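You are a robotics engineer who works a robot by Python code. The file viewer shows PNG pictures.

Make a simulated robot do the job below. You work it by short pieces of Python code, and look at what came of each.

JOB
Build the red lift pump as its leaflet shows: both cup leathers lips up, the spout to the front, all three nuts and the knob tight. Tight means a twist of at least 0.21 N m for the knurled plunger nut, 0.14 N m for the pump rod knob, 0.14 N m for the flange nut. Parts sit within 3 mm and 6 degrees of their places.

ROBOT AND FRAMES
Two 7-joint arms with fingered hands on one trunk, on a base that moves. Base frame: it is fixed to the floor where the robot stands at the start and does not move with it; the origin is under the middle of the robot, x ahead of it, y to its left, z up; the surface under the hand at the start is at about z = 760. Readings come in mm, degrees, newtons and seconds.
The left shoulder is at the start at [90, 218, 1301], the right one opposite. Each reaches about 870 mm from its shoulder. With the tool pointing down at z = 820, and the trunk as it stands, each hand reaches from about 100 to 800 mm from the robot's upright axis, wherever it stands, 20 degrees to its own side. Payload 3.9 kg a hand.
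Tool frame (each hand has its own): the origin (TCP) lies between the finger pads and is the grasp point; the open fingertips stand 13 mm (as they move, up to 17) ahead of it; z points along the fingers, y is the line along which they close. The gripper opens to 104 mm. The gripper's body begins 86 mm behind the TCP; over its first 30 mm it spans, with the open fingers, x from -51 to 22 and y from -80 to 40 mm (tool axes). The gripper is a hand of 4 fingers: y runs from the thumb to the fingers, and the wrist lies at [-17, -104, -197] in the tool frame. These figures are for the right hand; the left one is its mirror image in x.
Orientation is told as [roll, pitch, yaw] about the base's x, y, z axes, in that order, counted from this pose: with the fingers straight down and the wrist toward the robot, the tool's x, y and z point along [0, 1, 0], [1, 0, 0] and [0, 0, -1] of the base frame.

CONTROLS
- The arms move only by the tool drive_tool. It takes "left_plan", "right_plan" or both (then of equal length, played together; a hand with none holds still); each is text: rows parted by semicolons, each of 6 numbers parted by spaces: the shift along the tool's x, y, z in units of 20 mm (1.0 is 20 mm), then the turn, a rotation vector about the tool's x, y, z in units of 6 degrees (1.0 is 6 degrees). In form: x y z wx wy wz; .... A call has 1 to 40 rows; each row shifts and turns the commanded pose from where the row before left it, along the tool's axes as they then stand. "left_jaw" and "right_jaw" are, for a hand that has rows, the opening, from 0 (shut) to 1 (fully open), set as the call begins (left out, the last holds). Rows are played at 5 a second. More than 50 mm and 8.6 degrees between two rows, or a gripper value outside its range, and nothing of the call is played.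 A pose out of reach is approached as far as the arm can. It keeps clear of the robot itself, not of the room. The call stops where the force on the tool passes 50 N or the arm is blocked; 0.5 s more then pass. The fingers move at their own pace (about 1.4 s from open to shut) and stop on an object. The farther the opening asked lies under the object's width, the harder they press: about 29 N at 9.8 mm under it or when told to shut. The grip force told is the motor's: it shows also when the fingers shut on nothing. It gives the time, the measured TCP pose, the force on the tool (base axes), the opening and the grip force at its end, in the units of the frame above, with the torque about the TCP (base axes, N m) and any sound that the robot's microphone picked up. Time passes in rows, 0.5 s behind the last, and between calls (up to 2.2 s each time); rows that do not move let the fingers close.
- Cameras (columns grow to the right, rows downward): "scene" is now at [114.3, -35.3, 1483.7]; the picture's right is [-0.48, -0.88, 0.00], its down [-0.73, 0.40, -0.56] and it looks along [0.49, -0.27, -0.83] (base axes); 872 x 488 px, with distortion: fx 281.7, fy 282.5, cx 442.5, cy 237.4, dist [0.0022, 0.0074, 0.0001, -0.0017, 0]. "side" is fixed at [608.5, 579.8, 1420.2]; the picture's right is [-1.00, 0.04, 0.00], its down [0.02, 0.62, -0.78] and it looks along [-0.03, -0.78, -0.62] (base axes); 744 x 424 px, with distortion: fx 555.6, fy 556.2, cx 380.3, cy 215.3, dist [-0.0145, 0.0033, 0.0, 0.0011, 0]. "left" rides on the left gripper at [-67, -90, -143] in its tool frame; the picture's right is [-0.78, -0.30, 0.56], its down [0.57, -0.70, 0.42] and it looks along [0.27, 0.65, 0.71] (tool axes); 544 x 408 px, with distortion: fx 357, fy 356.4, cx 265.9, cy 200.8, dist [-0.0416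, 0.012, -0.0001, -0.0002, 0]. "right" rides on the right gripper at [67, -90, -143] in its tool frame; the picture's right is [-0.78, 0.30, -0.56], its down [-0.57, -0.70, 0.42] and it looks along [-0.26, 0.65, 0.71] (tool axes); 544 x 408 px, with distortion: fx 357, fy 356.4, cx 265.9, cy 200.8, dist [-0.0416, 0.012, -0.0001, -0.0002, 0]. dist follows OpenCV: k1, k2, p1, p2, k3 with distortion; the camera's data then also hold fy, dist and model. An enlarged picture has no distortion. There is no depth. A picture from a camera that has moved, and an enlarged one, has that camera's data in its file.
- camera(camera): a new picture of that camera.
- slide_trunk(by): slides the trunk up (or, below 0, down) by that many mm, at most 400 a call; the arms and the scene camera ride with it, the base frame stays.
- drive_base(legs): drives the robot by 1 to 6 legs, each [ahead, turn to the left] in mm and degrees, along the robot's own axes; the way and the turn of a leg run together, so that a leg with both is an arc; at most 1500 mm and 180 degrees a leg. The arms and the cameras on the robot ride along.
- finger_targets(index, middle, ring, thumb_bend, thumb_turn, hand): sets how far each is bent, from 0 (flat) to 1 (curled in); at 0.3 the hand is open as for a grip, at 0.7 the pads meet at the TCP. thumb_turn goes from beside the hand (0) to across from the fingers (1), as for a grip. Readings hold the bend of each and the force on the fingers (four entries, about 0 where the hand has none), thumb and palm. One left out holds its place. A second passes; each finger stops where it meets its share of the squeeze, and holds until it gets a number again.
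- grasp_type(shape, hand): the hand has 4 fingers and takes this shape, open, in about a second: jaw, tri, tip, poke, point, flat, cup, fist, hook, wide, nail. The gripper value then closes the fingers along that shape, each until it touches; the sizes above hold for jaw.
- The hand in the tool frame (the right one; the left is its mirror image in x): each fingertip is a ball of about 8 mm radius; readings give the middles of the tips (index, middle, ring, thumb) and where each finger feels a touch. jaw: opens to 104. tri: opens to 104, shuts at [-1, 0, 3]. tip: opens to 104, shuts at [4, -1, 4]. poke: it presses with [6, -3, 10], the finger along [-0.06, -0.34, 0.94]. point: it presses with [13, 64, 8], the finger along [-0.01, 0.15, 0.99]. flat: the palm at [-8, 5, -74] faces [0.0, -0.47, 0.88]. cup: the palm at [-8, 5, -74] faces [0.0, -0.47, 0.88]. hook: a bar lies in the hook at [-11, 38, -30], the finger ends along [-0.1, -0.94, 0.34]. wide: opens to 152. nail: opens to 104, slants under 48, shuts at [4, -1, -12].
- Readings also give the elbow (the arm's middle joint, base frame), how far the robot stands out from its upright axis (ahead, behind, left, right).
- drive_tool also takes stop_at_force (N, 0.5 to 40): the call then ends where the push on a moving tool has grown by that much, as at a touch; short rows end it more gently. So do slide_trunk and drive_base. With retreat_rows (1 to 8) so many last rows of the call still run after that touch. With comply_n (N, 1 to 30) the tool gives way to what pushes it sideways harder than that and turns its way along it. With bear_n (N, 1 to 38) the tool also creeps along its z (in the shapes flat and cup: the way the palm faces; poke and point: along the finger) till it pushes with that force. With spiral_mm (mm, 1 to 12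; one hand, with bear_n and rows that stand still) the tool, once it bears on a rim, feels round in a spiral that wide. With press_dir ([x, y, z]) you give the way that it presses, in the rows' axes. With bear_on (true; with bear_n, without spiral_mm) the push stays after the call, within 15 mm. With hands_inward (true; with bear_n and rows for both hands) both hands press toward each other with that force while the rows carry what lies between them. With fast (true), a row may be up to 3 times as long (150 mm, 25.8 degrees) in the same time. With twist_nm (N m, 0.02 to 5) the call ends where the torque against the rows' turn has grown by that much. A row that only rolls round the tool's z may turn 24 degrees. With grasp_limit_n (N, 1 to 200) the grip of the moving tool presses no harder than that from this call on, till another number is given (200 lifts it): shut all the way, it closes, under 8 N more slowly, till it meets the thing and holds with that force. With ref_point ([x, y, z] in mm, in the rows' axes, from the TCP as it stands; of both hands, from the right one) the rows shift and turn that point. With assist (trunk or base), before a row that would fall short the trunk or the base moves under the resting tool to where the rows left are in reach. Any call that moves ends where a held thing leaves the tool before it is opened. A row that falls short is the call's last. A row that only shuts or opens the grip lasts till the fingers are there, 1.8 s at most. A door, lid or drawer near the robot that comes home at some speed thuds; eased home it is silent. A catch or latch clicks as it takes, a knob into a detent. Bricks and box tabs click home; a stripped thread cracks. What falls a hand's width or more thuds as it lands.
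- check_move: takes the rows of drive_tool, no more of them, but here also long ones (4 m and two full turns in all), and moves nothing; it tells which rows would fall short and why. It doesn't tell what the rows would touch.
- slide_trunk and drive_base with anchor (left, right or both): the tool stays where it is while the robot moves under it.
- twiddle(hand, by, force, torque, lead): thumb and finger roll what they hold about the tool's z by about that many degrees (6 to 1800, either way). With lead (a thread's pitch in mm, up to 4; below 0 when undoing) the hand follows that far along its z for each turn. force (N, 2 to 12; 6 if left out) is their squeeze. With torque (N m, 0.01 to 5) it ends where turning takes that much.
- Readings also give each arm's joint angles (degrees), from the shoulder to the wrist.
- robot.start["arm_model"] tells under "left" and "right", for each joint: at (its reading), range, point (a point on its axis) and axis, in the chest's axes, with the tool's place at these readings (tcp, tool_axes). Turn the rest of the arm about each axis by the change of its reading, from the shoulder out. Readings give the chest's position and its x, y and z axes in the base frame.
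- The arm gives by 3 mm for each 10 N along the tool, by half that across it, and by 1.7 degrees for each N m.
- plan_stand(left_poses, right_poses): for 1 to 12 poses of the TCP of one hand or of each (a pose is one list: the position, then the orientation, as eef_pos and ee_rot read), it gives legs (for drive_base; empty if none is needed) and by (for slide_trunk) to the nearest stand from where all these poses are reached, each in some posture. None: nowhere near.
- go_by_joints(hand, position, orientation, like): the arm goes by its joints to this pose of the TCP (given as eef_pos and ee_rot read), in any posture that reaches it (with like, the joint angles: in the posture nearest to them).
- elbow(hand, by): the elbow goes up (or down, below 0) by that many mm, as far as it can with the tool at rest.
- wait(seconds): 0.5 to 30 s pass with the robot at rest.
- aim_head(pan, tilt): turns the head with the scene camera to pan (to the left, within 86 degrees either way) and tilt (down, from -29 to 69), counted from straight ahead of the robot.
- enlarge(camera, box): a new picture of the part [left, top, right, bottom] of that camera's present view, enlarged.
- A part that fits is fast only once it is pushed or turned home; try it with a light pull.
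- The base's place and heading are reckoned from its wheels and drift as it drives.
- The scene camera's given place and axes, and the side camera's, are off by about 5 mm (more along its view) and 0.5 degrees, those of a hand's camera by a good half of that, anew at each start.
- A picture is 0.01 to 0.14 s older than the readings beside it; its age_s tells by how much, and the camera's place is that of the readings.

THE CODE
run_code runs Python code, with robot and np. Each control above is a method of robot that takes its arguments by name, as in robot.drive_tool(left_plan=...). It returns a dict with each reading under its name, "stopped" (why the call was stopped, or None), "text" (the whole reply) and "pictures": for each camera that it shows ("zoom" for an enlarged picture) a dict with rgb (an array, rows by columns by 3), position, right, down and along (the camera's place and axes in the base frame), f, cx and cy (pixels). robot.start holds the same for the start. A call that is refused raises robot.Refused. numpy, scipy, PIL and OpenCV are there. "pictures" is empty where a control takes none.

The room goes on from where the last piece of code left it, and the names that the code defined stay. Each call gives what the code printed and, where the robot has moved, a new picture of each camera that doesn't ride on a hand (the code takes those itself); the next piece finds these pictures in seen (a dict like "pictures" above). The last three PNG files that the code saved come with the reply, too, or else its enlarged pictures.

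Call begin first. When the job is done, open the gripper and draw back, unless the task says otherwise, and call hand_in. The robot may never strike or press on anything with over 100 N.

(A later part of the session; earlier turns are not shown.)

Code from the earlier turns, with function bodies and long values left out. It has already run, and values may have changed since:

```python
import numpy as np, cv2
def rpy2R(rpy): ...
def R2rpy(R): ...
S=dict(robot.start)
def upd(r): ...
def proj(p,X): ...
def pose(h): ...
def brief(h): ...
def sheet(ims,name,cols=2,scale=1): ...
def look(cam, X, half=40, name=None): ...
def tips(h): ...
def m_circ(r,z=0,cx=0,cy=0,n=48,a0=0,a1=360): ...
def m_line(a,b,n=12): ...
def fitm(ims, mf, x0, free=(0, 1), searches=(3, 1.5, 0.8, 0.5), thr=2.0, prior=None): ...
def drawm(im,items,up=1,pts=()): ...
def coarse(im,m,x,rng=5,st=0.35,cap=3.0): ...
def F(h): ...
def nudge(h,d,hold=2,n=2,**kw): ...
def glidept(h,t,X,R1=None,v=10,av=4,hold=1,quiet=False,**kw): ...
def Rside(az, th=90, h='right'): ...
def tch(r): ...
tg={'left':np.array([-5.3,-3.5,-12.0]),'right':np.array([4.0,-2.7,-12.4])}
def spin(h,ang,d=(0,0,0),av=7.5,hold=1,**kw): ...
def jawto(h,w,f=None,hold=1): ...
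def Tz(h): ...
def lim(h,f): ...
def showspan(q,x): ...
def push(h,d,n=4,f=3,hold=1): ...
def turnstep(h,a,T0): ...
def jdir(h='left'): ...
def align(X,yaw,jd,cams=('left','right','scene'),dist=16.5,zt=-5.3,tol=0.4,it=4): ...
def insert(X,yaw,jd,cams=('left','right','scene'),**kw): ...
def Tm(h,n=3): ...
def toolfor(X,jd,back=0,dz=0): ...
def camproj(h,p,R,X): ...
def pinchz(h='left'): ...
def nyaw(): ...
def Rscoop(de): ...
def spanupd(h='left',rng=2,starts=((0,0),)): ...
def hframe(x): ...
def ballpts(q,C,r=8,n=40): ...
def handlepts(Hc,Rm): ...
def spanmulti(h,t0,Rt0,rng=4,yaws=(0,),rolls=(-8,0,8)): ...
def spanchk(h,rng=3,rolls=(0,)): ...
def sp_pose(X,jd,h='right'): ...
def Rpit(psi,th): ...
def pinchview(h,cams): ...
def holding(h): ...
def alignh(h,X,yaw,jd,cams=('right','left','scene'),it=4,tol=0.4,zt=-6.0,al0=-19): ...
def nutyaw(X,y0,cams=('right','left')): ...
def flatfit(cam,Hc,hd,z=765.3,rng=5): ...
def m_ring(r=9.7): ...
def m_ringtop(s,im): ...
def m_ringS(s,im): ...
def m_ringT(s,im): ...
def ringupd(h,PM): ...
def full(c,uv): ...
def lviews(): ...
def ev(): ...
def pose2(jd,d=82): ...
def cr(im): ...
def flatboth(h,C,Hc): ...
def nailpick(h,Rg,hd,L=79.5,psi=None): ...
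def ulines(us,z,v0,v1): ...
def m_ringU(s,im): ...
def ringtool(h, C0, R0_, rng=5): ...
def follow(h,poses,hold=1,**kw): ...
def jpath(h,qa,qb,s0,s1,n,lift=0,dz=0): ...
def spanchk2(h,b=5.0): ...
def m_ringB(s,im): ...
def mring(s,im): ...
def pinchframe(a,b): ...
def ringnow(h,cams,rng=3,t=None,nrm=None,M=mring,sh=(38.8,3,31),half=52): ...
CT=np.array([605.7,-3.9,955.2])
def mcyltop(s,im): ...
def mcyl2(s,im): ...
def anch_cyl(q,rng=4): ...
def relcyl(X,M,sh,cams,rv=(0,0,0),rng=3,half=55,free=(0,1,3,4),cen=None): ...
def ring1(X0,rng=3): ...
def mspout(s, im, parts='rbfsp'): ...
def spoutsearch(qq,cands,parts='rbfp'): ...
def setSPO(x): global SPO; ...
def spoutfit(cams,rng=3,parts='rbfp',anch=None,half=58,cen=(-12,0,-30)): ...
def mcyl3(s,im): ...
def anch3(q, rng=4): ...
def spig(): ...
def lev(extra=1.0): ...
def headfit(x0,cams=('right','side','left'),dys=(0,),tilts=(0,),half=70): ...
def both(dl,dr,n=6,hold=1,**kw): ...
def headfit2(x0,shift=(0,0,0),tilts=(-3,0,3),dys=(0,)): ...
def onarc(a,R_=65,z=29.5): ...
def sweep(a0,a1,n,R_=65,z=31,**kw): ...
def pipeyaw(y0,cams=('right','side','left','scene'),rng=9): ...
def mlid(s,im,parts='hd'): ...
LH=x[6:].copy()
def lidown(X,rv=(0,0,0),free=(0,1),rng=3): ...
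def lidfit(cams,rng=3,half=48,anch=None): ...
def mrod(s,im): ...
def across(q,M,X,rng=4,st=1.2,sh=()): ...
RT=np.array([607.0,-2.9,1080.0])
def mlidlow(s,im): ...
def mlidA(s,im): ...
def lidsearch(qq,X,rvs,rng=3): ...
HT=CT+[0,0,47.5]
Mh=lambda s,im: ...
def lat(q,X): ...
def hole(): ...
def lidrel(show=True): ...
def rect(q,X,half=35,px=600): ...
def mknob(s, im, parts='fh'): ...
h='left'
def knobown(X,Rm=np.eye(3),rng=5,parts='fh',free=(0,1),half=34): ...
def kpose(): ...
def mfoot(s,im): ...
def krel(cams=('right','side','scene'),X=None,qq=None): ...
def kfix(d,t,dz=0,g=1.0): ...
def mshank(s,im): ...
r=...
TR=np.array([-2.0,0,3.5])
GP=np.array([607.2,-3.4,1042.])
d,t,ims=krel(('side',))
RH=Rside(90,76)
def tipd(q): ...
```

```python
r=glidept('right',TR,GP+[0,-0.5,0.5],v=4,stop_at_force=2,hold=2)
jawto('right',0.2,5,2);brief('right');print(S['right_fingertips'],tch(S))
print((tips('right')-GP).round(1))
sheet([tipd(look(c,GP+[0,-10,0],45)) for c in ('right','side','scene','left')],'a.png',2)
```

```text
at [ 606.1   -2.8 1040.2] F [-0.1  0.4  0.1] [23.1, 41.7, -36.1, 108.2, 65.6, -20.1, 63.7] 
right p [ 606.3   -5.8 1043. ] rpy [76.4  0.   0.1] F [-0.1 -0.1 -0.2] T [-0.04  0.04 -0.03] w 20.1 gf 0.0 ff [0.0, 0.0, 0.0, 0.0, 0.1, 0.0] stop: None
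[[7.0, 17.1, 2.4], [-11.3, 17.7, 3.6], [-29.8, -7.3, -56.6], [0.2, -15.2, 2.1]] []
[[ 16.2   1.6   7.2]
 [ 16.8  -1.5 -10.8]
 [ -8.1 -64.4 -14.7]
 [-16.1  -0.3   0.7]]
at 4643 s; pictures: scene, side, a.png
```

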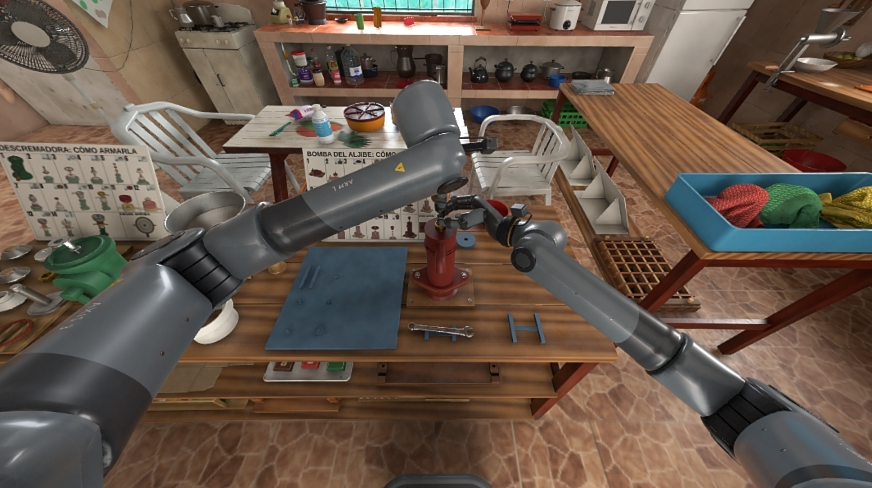

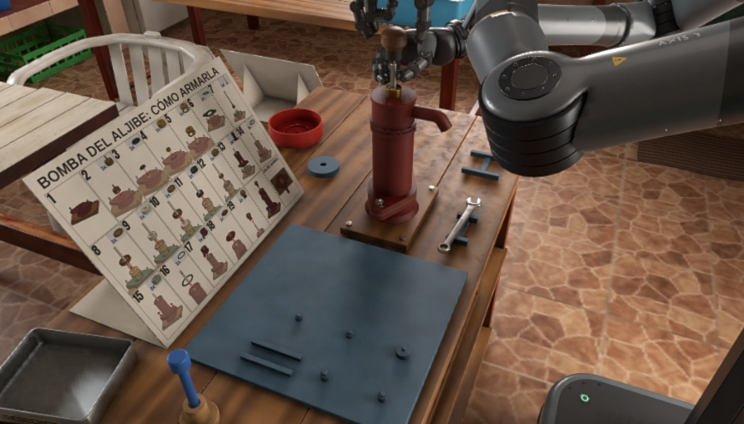

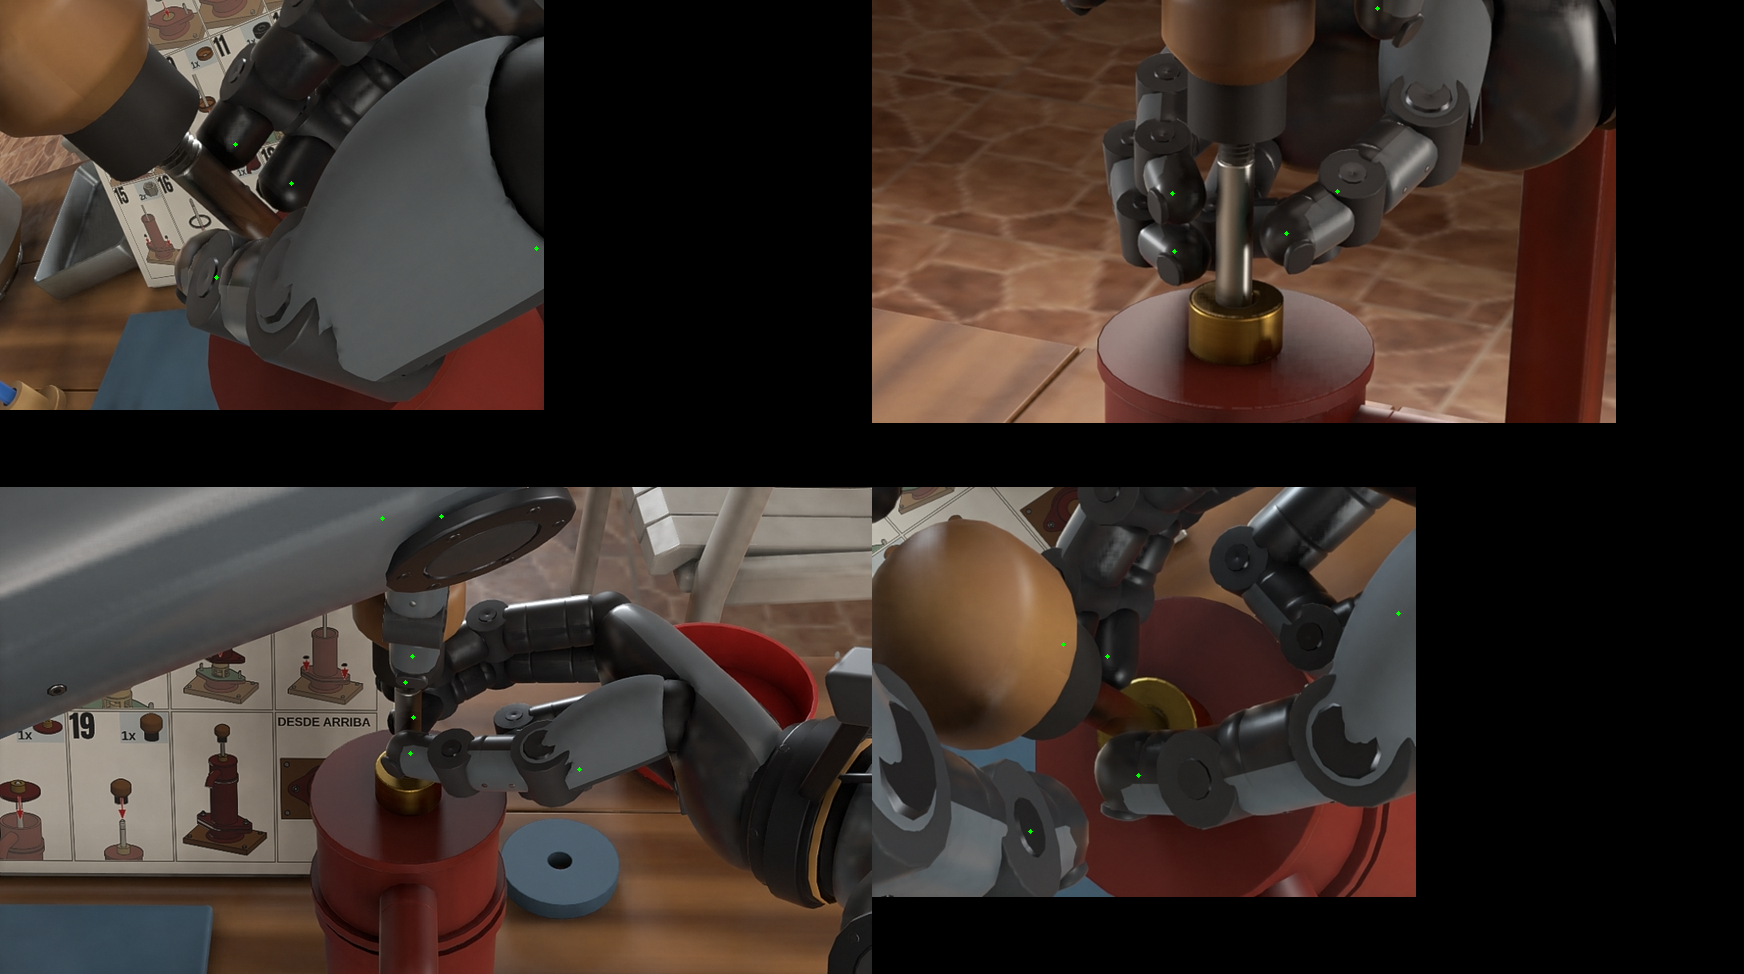

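```python
nudge('right',[0,0,1.5],n=1,hold=1)
jawto('right',0.0,6,4);brief('right');print(S['right_fingertips'],tch(S))
print((tips('right')-GP).round(1))
d,t,ims=krel(('side',))
sheet([tipd(look(c,GP+[0,-10,0],45)) for c in ('right','side','scene','left')],'a.png',2)
```

```text
right p [ 607.1   -5.3 1045.2] rpy [76.4  0.   0.1] F [ 0.7  1.  -0.4] T [-0.05 -0.06 -0.03] w 5.7 gf 6.2 ff [3.4, 3.4, 0.0, 0.1, 5.9, 0.0] stop: None
[[7.8, 8.9, 4.0], [-10.9, 9.3, 3.9], [-30.1, -7.9, -60.6], [0.3, -13.0, 2.9]] ['right_touch: [[7.2, 3.8, 1.0], [-10.4, 3.6, 3.8], -, [-0.3, -5.3, 3.7]]']
[[  8.7   3.8   9.8]
 [  9.2  -0.7  -8.3]
 [ -7.9 -67.9 -11.8]
 [-13.1   0.9   2.8]]
    side foot 69 0.03 rod [-2.1 -2.5  3.9] 29 lateral 0.13 up -13.5 lean 0.3 e1 [-0.94 -0.35]
foot - rod top [-0.12 -0.05] dz [-13.5] lean [-0.2 -0.1]
at 4646 s; pictures: scene, side, a.png
```

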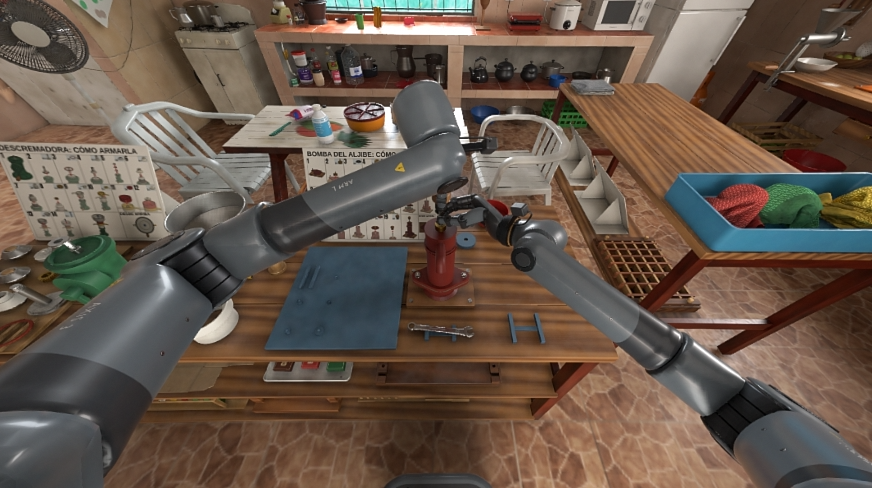

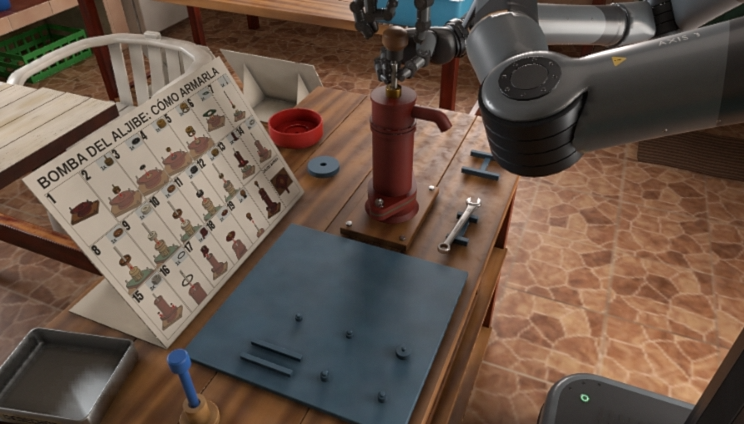

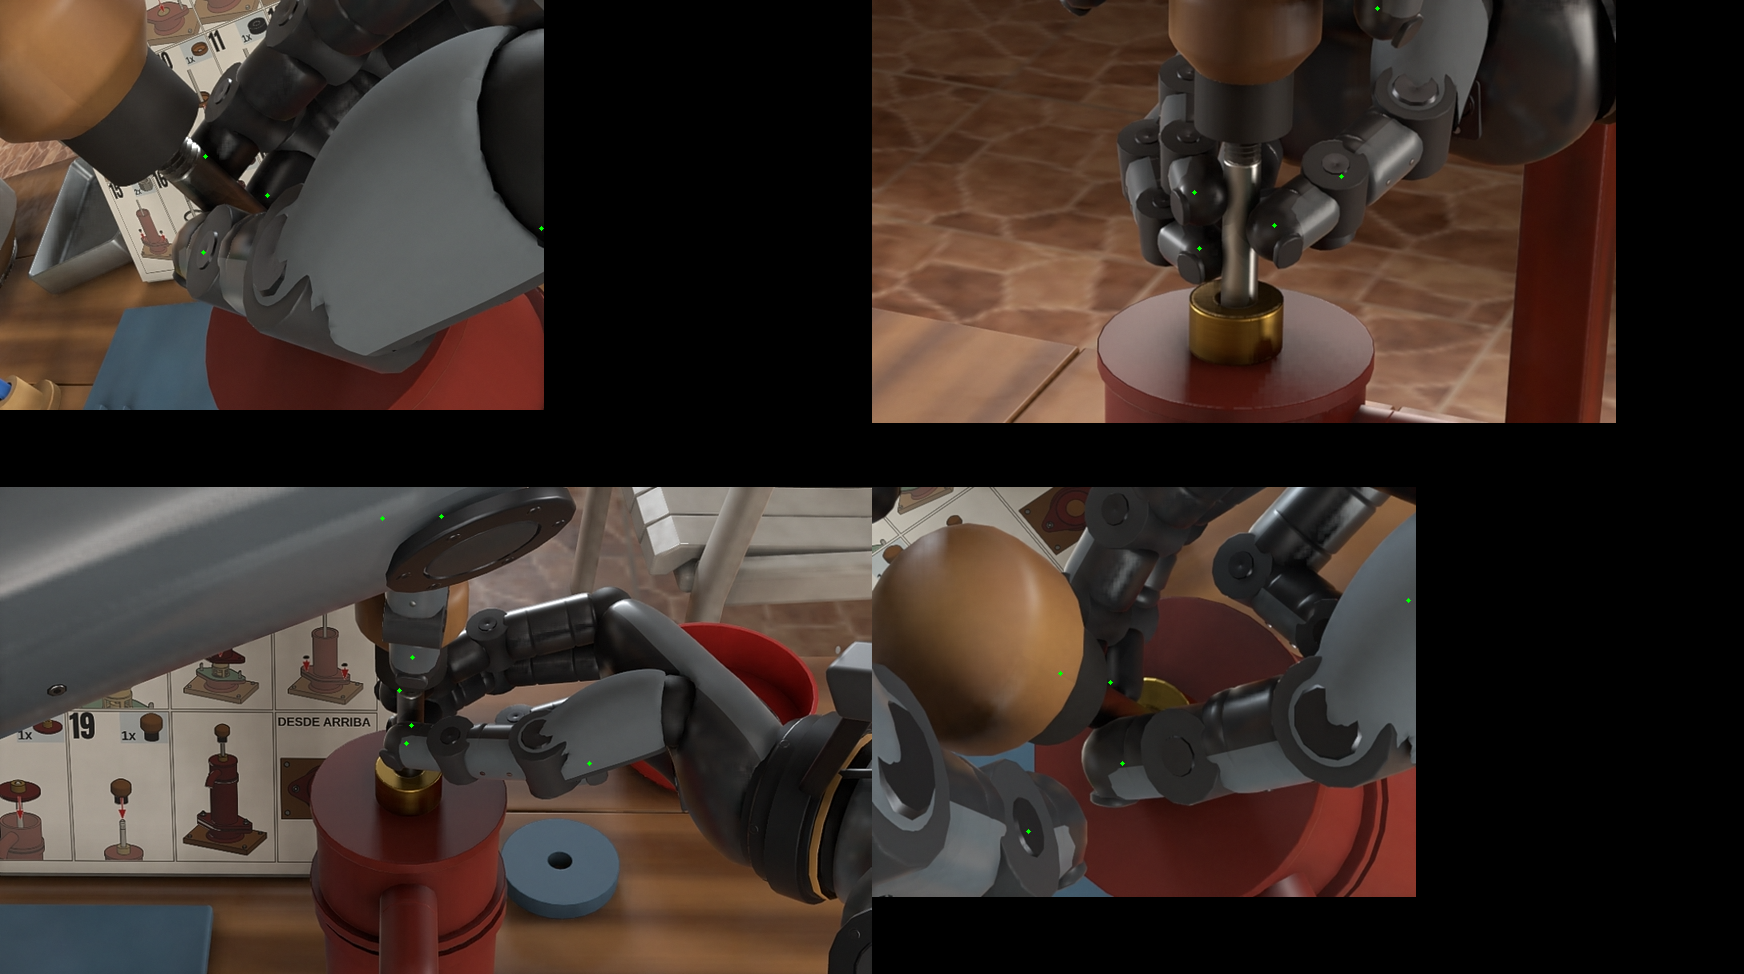

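```python
h='left';TC=np.array([0.8,-0.6,3.8]);tg['left']=TC.copy();KZ=1072.9;KA=np.array([606.5,-4.2])
def lyaw(): return R2rpy(pose('left')[1])[2]
def mhead(s,im):
    v=im['position']-mknob.at;D=np.hypot(v[0],v[1]);a=np.degrees(np.arctan2(v[1],v[0]));d=np.degrees(np.arccos(19.8/D));P_=lambda r,c,z:[r*np.cos(np.radians(c)),r*np.sin(np.radians(c)),z]
    return np.vstack([m_circ(12.9,0,n=16,a0=a-60,a1=a+60),m_circ(19.8,24.4,n=34,a0=a-80,a1=a+80),m_circ(19.6,37.5,n=10,a0=a+88,a1=a+125),m_circ(19.6,37.5,n=10,a0=a-125,a1=a-88)]+[m_line(P_(19.8,c,25),P_(19.8,c,37),10) for c in (a-d,a+d)])
def kown(rng=4):
    X=np.r_[KA,KZ];q=look('left',X+[0,0,22],34);mknob.at=X
    x,n,m=fitm([q],mhead,coarse(q,mhead,np.r_[X,0,0,0,0],rng,st=0.25),free=(0,1),searches=(1.2,.8,.5,.3))
    o=x[:3]+[0,0,30.3]-(q['tcp']+q['R']@TC);return o,n,drawm(q,[(mhead,x)])
def mband(s,im):
    v=im['position']-RT;an=np.arctan2(v[1],v[0]);return m_circ(5,0,n=14,a0=np.degrees(an)-65,a1=np.degrees(an)+65)
def kgap(c='side',g0=None):
    X=np.r_[KA,KZ];q=look(c,X+[0,0,2],26);mknob.at=X;mknob.R=np.eye(3)
    d,n,m=across(q,mfoot,X,rng=3.9,st=1.3,sh=(15.5,));Y=X+d;g0=kgap.g if g0 is None else g0;best=None
    res=[fitm([q],mband,np.r_[Y-[0,0,g],0,0,0,0],free=(2,),searches=(0.6,.3),thr=6) for g in (g0-0.6,g0,g0+0.6)]
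    x,n2,m2=max(res,key=lambda t:(t[1],-t[2]));return Y[2]-x[2],n,n2,Y,drawm(q,[(mfoot,np.r_[Y,0,0,0,15.5]),(mband,x)])
kgap.g=10.2
r=glidept(h,TC,np.r_[KA,KZ+30.3],rpy2R([0,0,10]),v=3,av=4,stop_at_force=2.5,hold=2)
o,n,im=kown();print(o.round(1),n)
g1=kgap('side');g2=kgap('right');print(g1[:4],g2[:4])
sheet([im,g1[4],g2[4]],'a.png',2)
```

```text
at [ 606.7   -5.  1103.2] F [0.1 0.1 0.1] [64.6, 29.0, -53.0, 102.2, 34.7, -101.7, 77.7] 
[-1.4 -1.4  0.6] 54
(np.float64(9.467973428338382), 58, 12, array([ 604.36,   -4.17, 1070.99])) (np.float64(10.12725477521849), 51, 11, array([ 606.14,   -5.22, 1070.67]))
at 4647 s; pictures: scene, side, a.png
```

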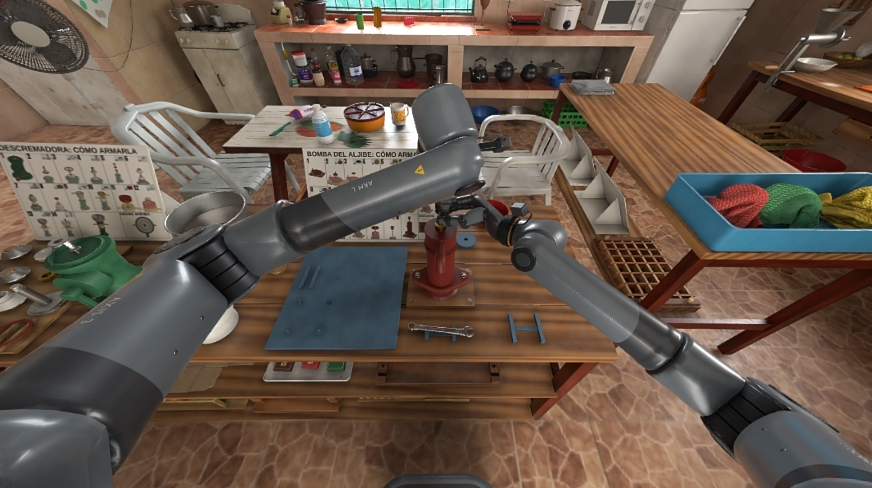

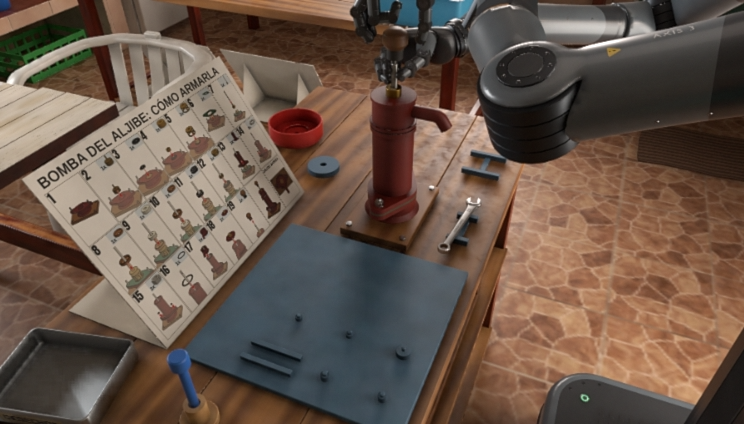

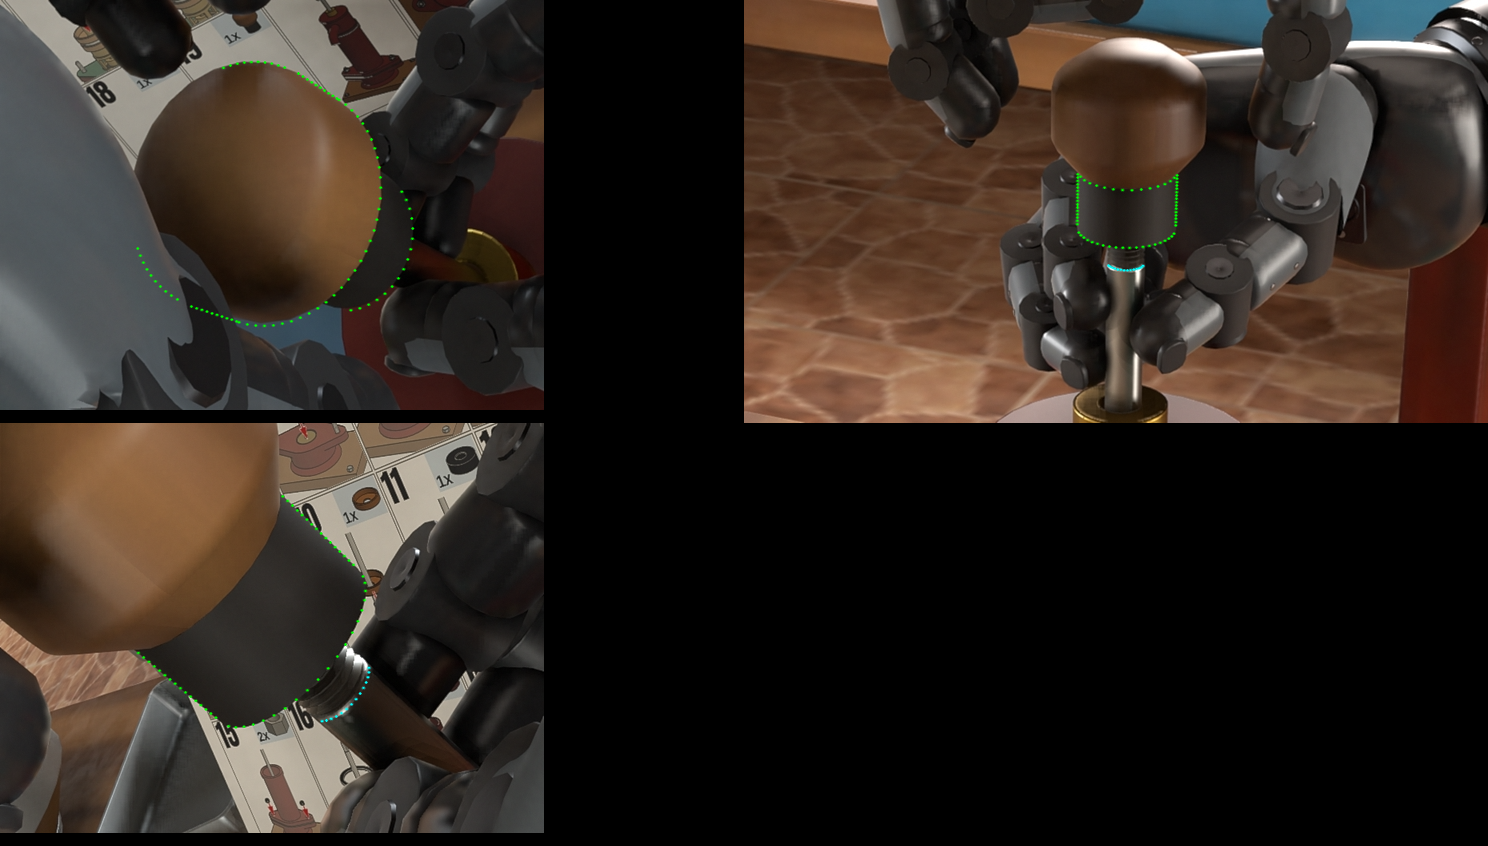

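```python
KZ=1071.6;o,n,im=kown();print(o.round(1),n)
nudge(h,o*0.8,n=1,hold=1)
def klog(tag=''):
    fl,fr=S['left_finger forces'],S['right_finger forces']
    print('  ',tag,'yaw %.1f'%lyaw(),'FL',F('left').round(1),'FR',F('right').round(1),'TzL %.3f TzR %.3f'%(Tz('left'),Tz('right')),'ffL',fl[0],fl[1],fl[4],'ffR',fr[0],fr[1],fr[4],'w',S['left_gripper_width'],S['right_gripper_width'],(S.get('stopped') or '')[:60])
jawto(h,0.0,6,4);klog('shut');print(tch(S))
for k in range(3):
    r=spin(h,-35,d=(0,0,-0.15),av=6,twist_nm=0.12);klog();print(S['left_joint angles'])
    if r.get('stopped') or np.linalg.norm(F('left'))>6: break
g1=kgap('side');g2=kgap('right');print(g1[:4],g2[:4]);print(tch(S))
sheet([kown()[2],g1[4],g2[4],look('scene',GP,60)['rgb']],'a.png',2)
```

```text
[-0.7 -1.  -0.7] 60
   shut yaw 9.9 FL [0.3 0.  0.3] FR [ 0.2  0.2 -0. ] TzL -0.030 TzR 0.030 ffL 2.3 3.1 4.4 ffR 3.1 3.0 6.1 w 32.4 5.7 
['left_touch: [[-6.3, 17.1, 5.0], [9.4, 17.8, 5.2], -, [0.8, -20.1, 3.3]]', 'right_touch: [[7.4, 3.9, 1.1], [-11.1, 4.4, 4.2], -, [0.1, -4.8, 1.8]]']
    yaw -24.8 FL [1.6 0.4 0.6] FR [ 0.2 -0.1  0.2] TzL 0.032 TzR 0.011 ffL 3.2 2.4 4.6 ffR 2.4 2.0 4.7 w 27.3 5.1 
[60.9, 37.1, -48.7, 106.6, 47.4, -81.9, 44.9]
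    yaw -60.0 FL [0.7 0.2 0.8] FR [ 0.8 -0.2 -0.4] TzL 0.001 TzR -0.008 ffL 2.6 2.0 5.4 ffR 2.8 2.6 4.4 w 26.8 4.6 
[61.4, 38.5, -43.1, 99.5, 72.0, -73.9, 2.6]
    yaw -95.0 FL [-1.4  0.5  0. ] FR [ 1.2 -0.8 -0.6] TzL 0.019 TzR -0.016 ffL 2.7 1.9 5.2 ffR 2.6 2.6 4.3 w 26.1 4.8 
[67.1, 32.3, -39.4, 81.8, 93.0, -84.7, -39.9]
(np.float64(9.872145691007745), 57, 9, array([ 604.77,   -4.49, 1070.79])) (np.float64(9.787563704859394), 54, 12, array([ 607.09,   -5.57, 1069.98]))
['left_touch: [[-7.8, 16.4, 5.3], [10.1, 15.7, 5.4], -, [0.5, -19.7, 2.2]]', 'right_touch: [[6.6, 3.8, 2.0], [-10.3, 4.1, 4.4], -, [0.4, -4.6, 1.2]]']
at 4655 s; pictures: scene, side, a.png
```

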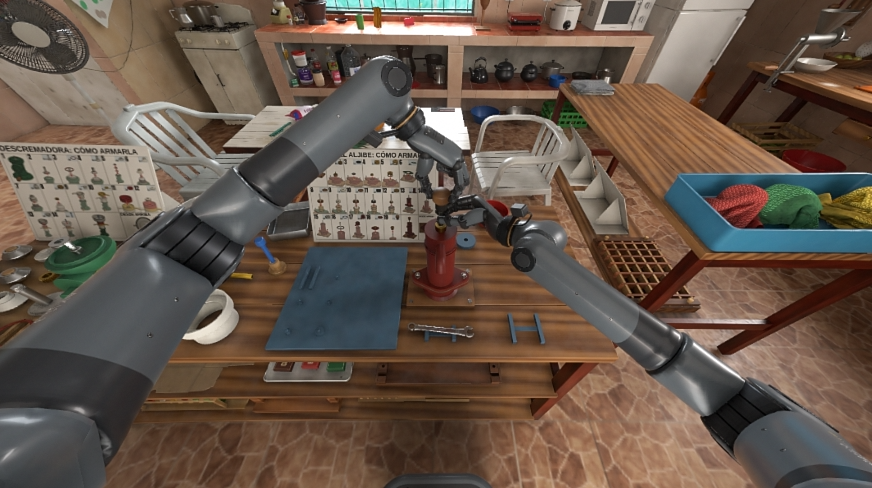

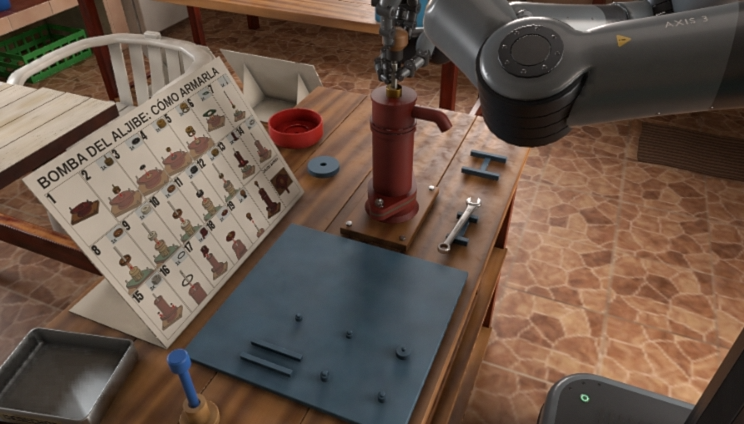

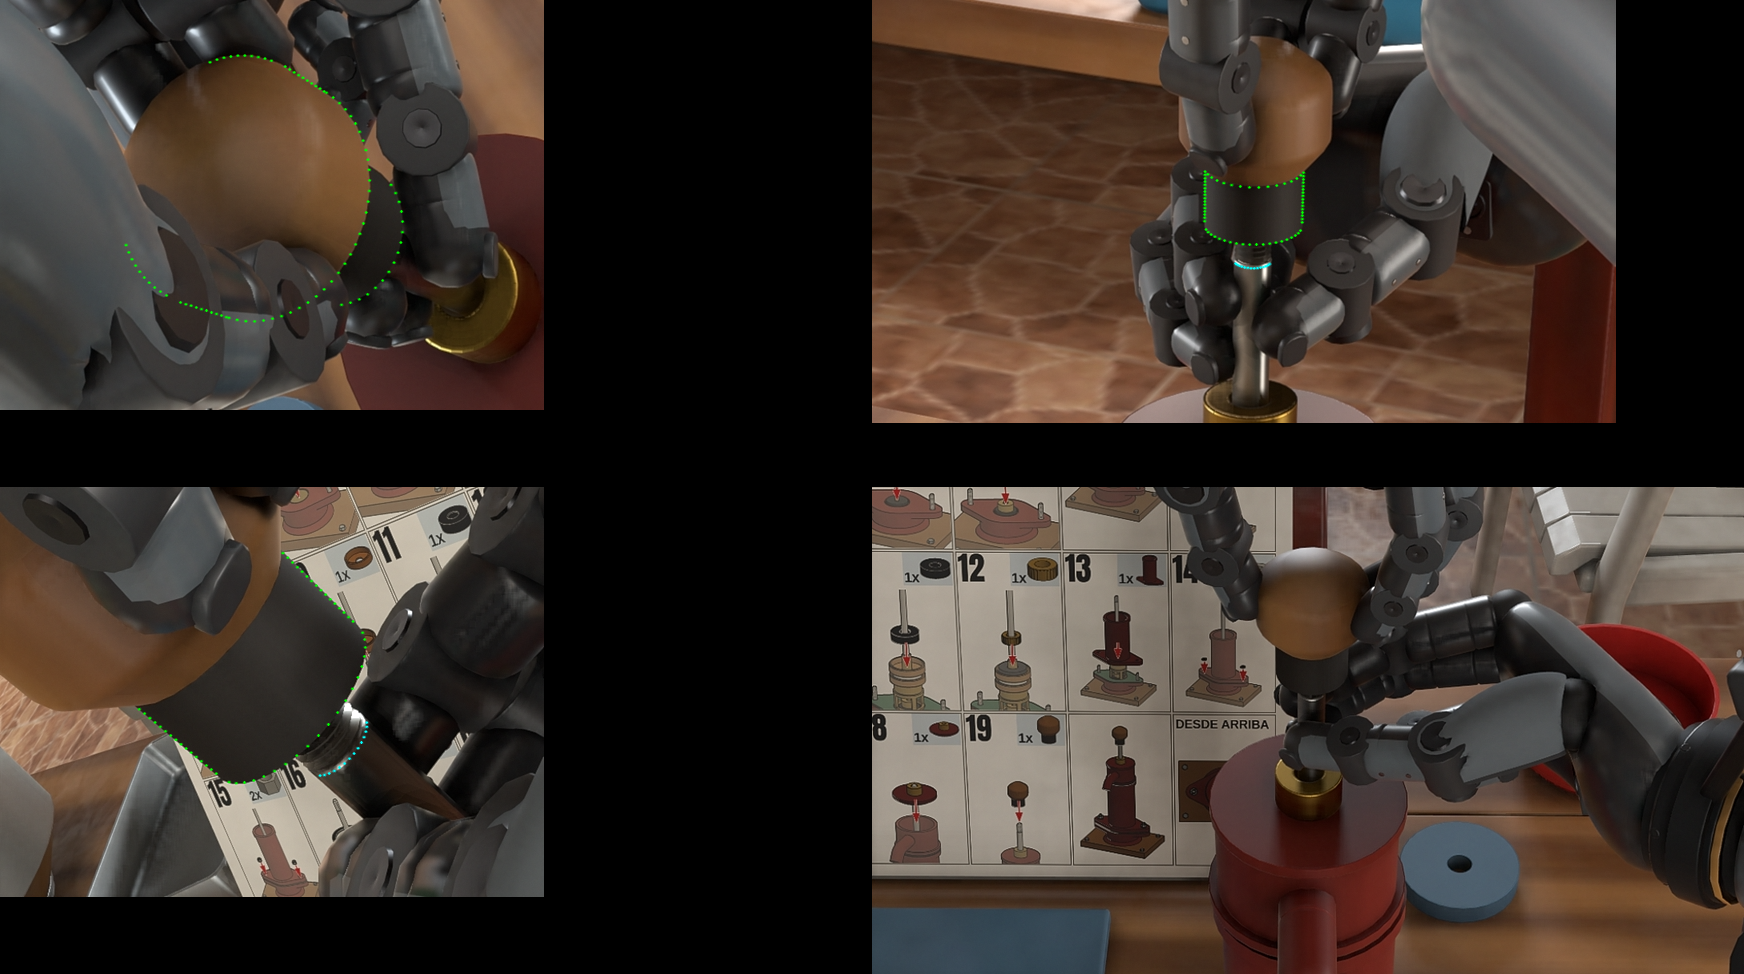

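```python
kgap.g=9.8;KZ=1071.2
lim('right',10)
def rodok():
    fr=S['right_finger forces'];return fr[4]>3 and S['right_gripper_width']>1.5
def kstroke(a0=10,a1=-100,f=6,tw=0.1):
    global KZ
    jawto('left',0.54,None,1)
    r=spin('left',a0-lyaw(),stop_at_force=4,av=8.3,hold=1)
    if r.get('stopped'): print('return stopped',r['stopped'][:80]);return 'blocked'
    g,n,n2,Y,im=kgap('right')
    if n>35 and n2>6: kgap.g=g;KZ=1061.4+g
    o,n3,im2=kown()
    if n3<35 or np.linalg.norm(o)>5: print('odd',o,n3);return 'odd'
    if np.linalg.norm(o)>0.6: nudge('left',o*0.7,n=1,hold=0)
    jawto('left',0.0,f,3)
    r=spin('left',a1-lyaw(),d=(0,0,(a1-a0)*1.5/360),av=7,twist_nm=tw)
    klog('gap %.2f (%d,%d) off %s'%(g,n,n2,o.round(1)));kstroke.im=[im,im2]
    return r.get('stopped')
for k in range(4):
    s=kstroke()
    if s or not rodok() or np.linalg.norm(F('left'))>7: break
print(tch(S));g2=kgap('right');print(g2[:4])
sheet([kown()[2],kgap('side')[4],g2[4],look('scene',GP,60)['rgb']],'a.png',2)
```

```text
gap 9.80 (55,13) off [ 0.8 -0.7 -1.6] yaw -100.1 FL [-1.2  1.2  0. ] FR [ 2.   0.7 -0.1] TzL 0.018 TzR 0.016 ffL 2.9 2.8 5.8 ffR 3.9 5.1 8.1 w 30.8 5.3 
   gap 9.36 (53,12) off [ 0.4  0.5 -1.9] yaw -100.0 FL [-2.8 -0.1  1.2] FR [ 2.   1.8 -0.8] TzL 0.029 TzR 0.026 ffL 3.1 3.1 5.8 ffR 4.6 4.8 6.7 w 30.5 4.2 
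   gap 8.94 (52,13) off [-0.4 -1.1  0.5] yaw -100.3 FL [ 0.2 -1.7 -0.2] FR [0.1 1.5 0.3] TzL 0.042 TzR -0.040 ffL 1.9 2.9 3.7 ffR 3.8 4.1 7.2 w 32.8 5.0 
   gap 8.47 (55,13) off [ 0.4 -0.1 -1. ] yaw -100.0 FL [-1.9  0.6  0.1] FR [2.6 3.2 0.2] TzL 0.039 TzR 0.008 ffL 3.2 2.7 5.5 ffR 3.8 4.4 6.1 w 29.8 4.7 
['left_touch: [[-5.8, 17.8, 4.8], [9.1, 16.4, 3.4], -, [1.1, -19.7, 4.3]]', 'right_touch: [[7.8, 3.8, -0.7], [-10.9, 5.0, 3.0], -, [0.0, -4.9, 0.0]]']
(np.float64(8.055811456391893), 54, 13, array([ 608.32,   -6.71, 1067.88]))
at 4700 s; pictures: scene, side, a.png
```

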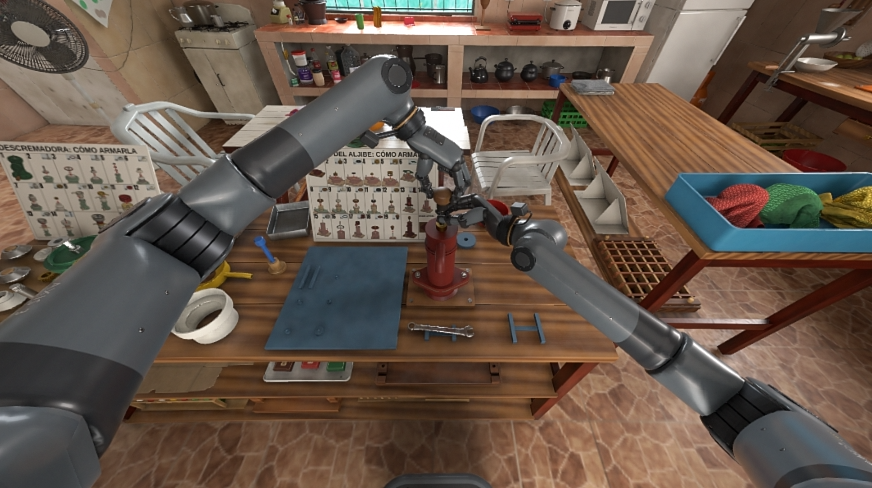

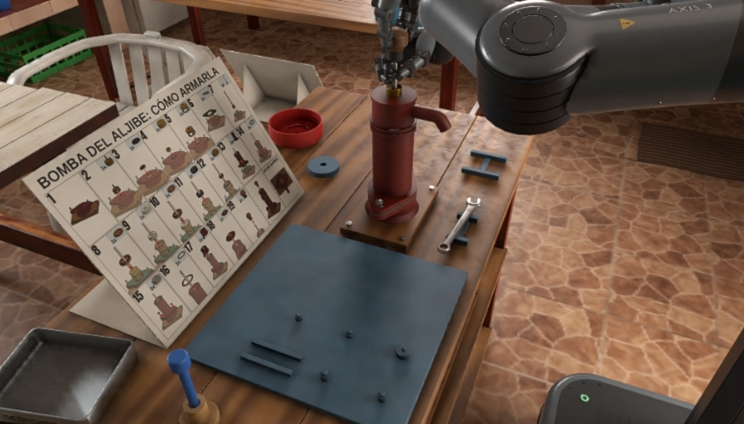

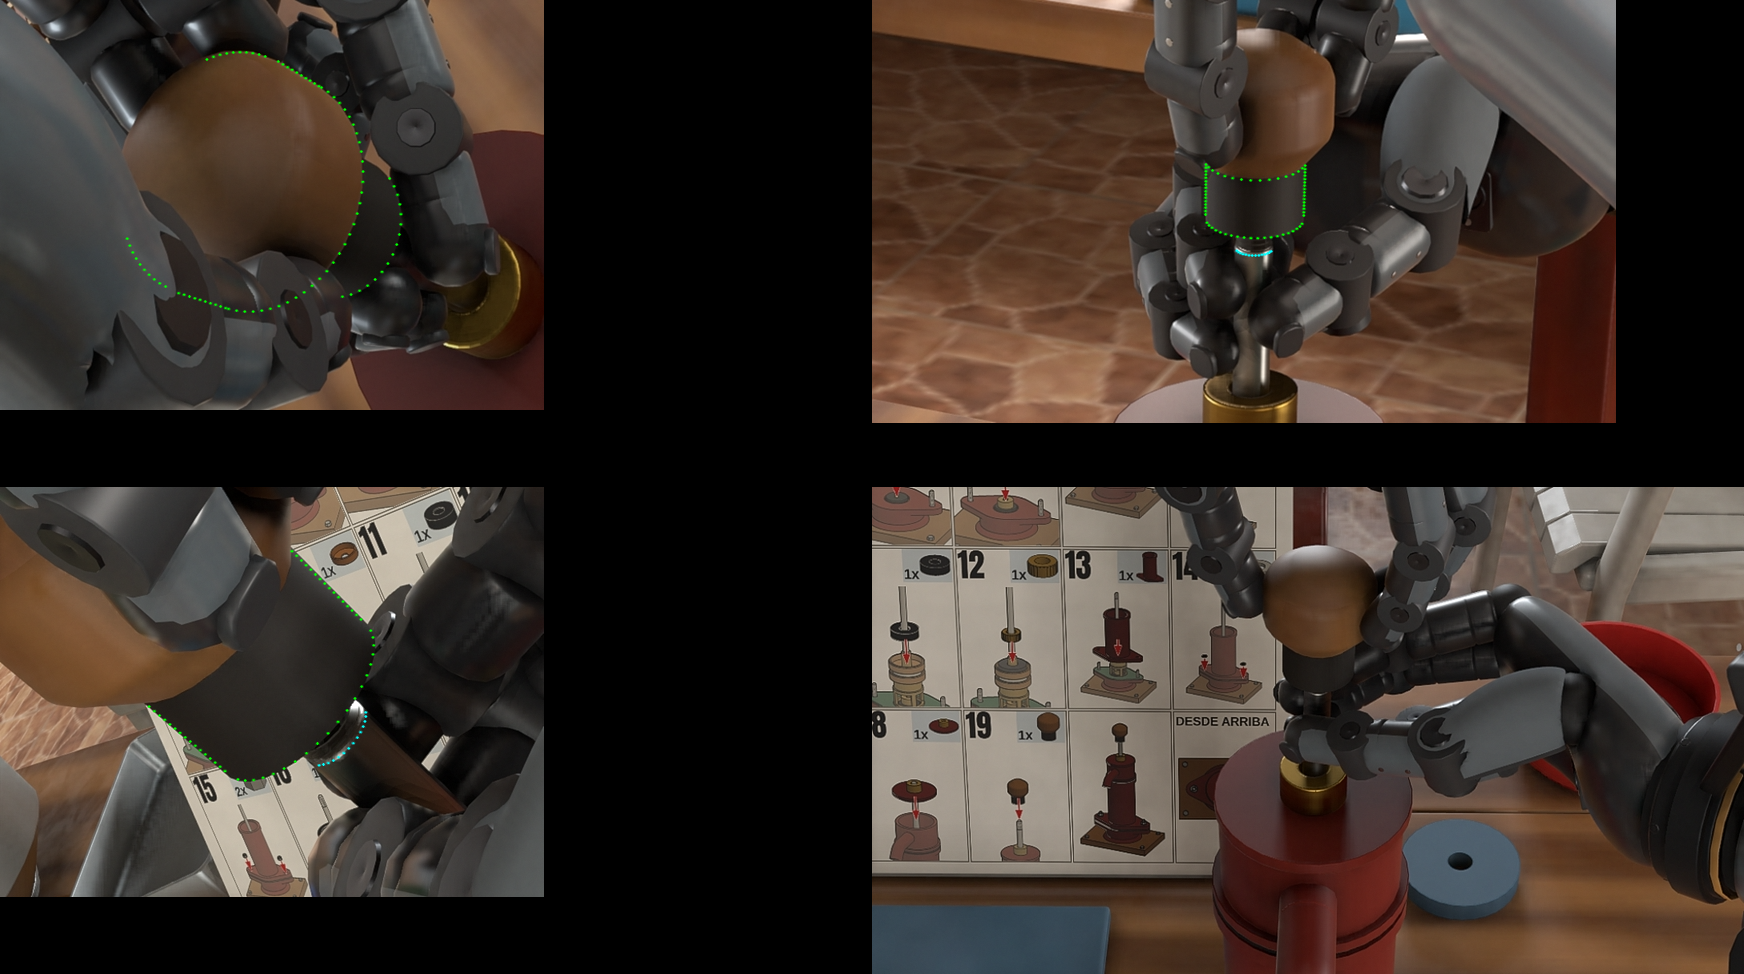

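```python
jawto('left',0.54,None,1);jawto('right',0.2,None,2);upd(robot.wait(seconds=0.5));klog('open')
print((tips('right')-GP).round(1))
def lidnow(c='scene'):
    X=HT+[0,0,18.8];mlid.at=X;mlid.R=np.eye(3);q=look(c,HT+[0,0,0],60);M=lambda s,im:mlid(s,im,'d')
    d,n,m=across(q,M,X,rng=5,st=1.6,sh=LH);print('  lid',c,d.round(1),n,m);return drawm(q,[(M,np.r_[X+d,0,0,0,LH])])
sheet([lidnow('scene'),lidnow('side'),tipd(look('scene',GP,40)),look('side',CT+[0,0,20],60)['rgb']],'a.png',2)
```

```text
open yaw -99.9 FL [ 0.1  0.3 -0.1] FR [ 0.2 -0.   0.4] TzL -0.000 TzR 0.031 ffL 0.1 0.0 0.0 ffR 0.0 0.0 0.0 w 57.4 22.3 
[[ 18.7   3.6  11. ]
 [ 18.3  -0.8  -8. ]
 [ -7.3 -61.  -12.9]
 [-18.3  -0.1   3.4]]
  lid scene [ 0.3 -1.5  0.3] 62 0.14
  lid side [-1.  -0.6  0.4] 83 0.06
at 4703 s; pictures: scene, side, a.png
```

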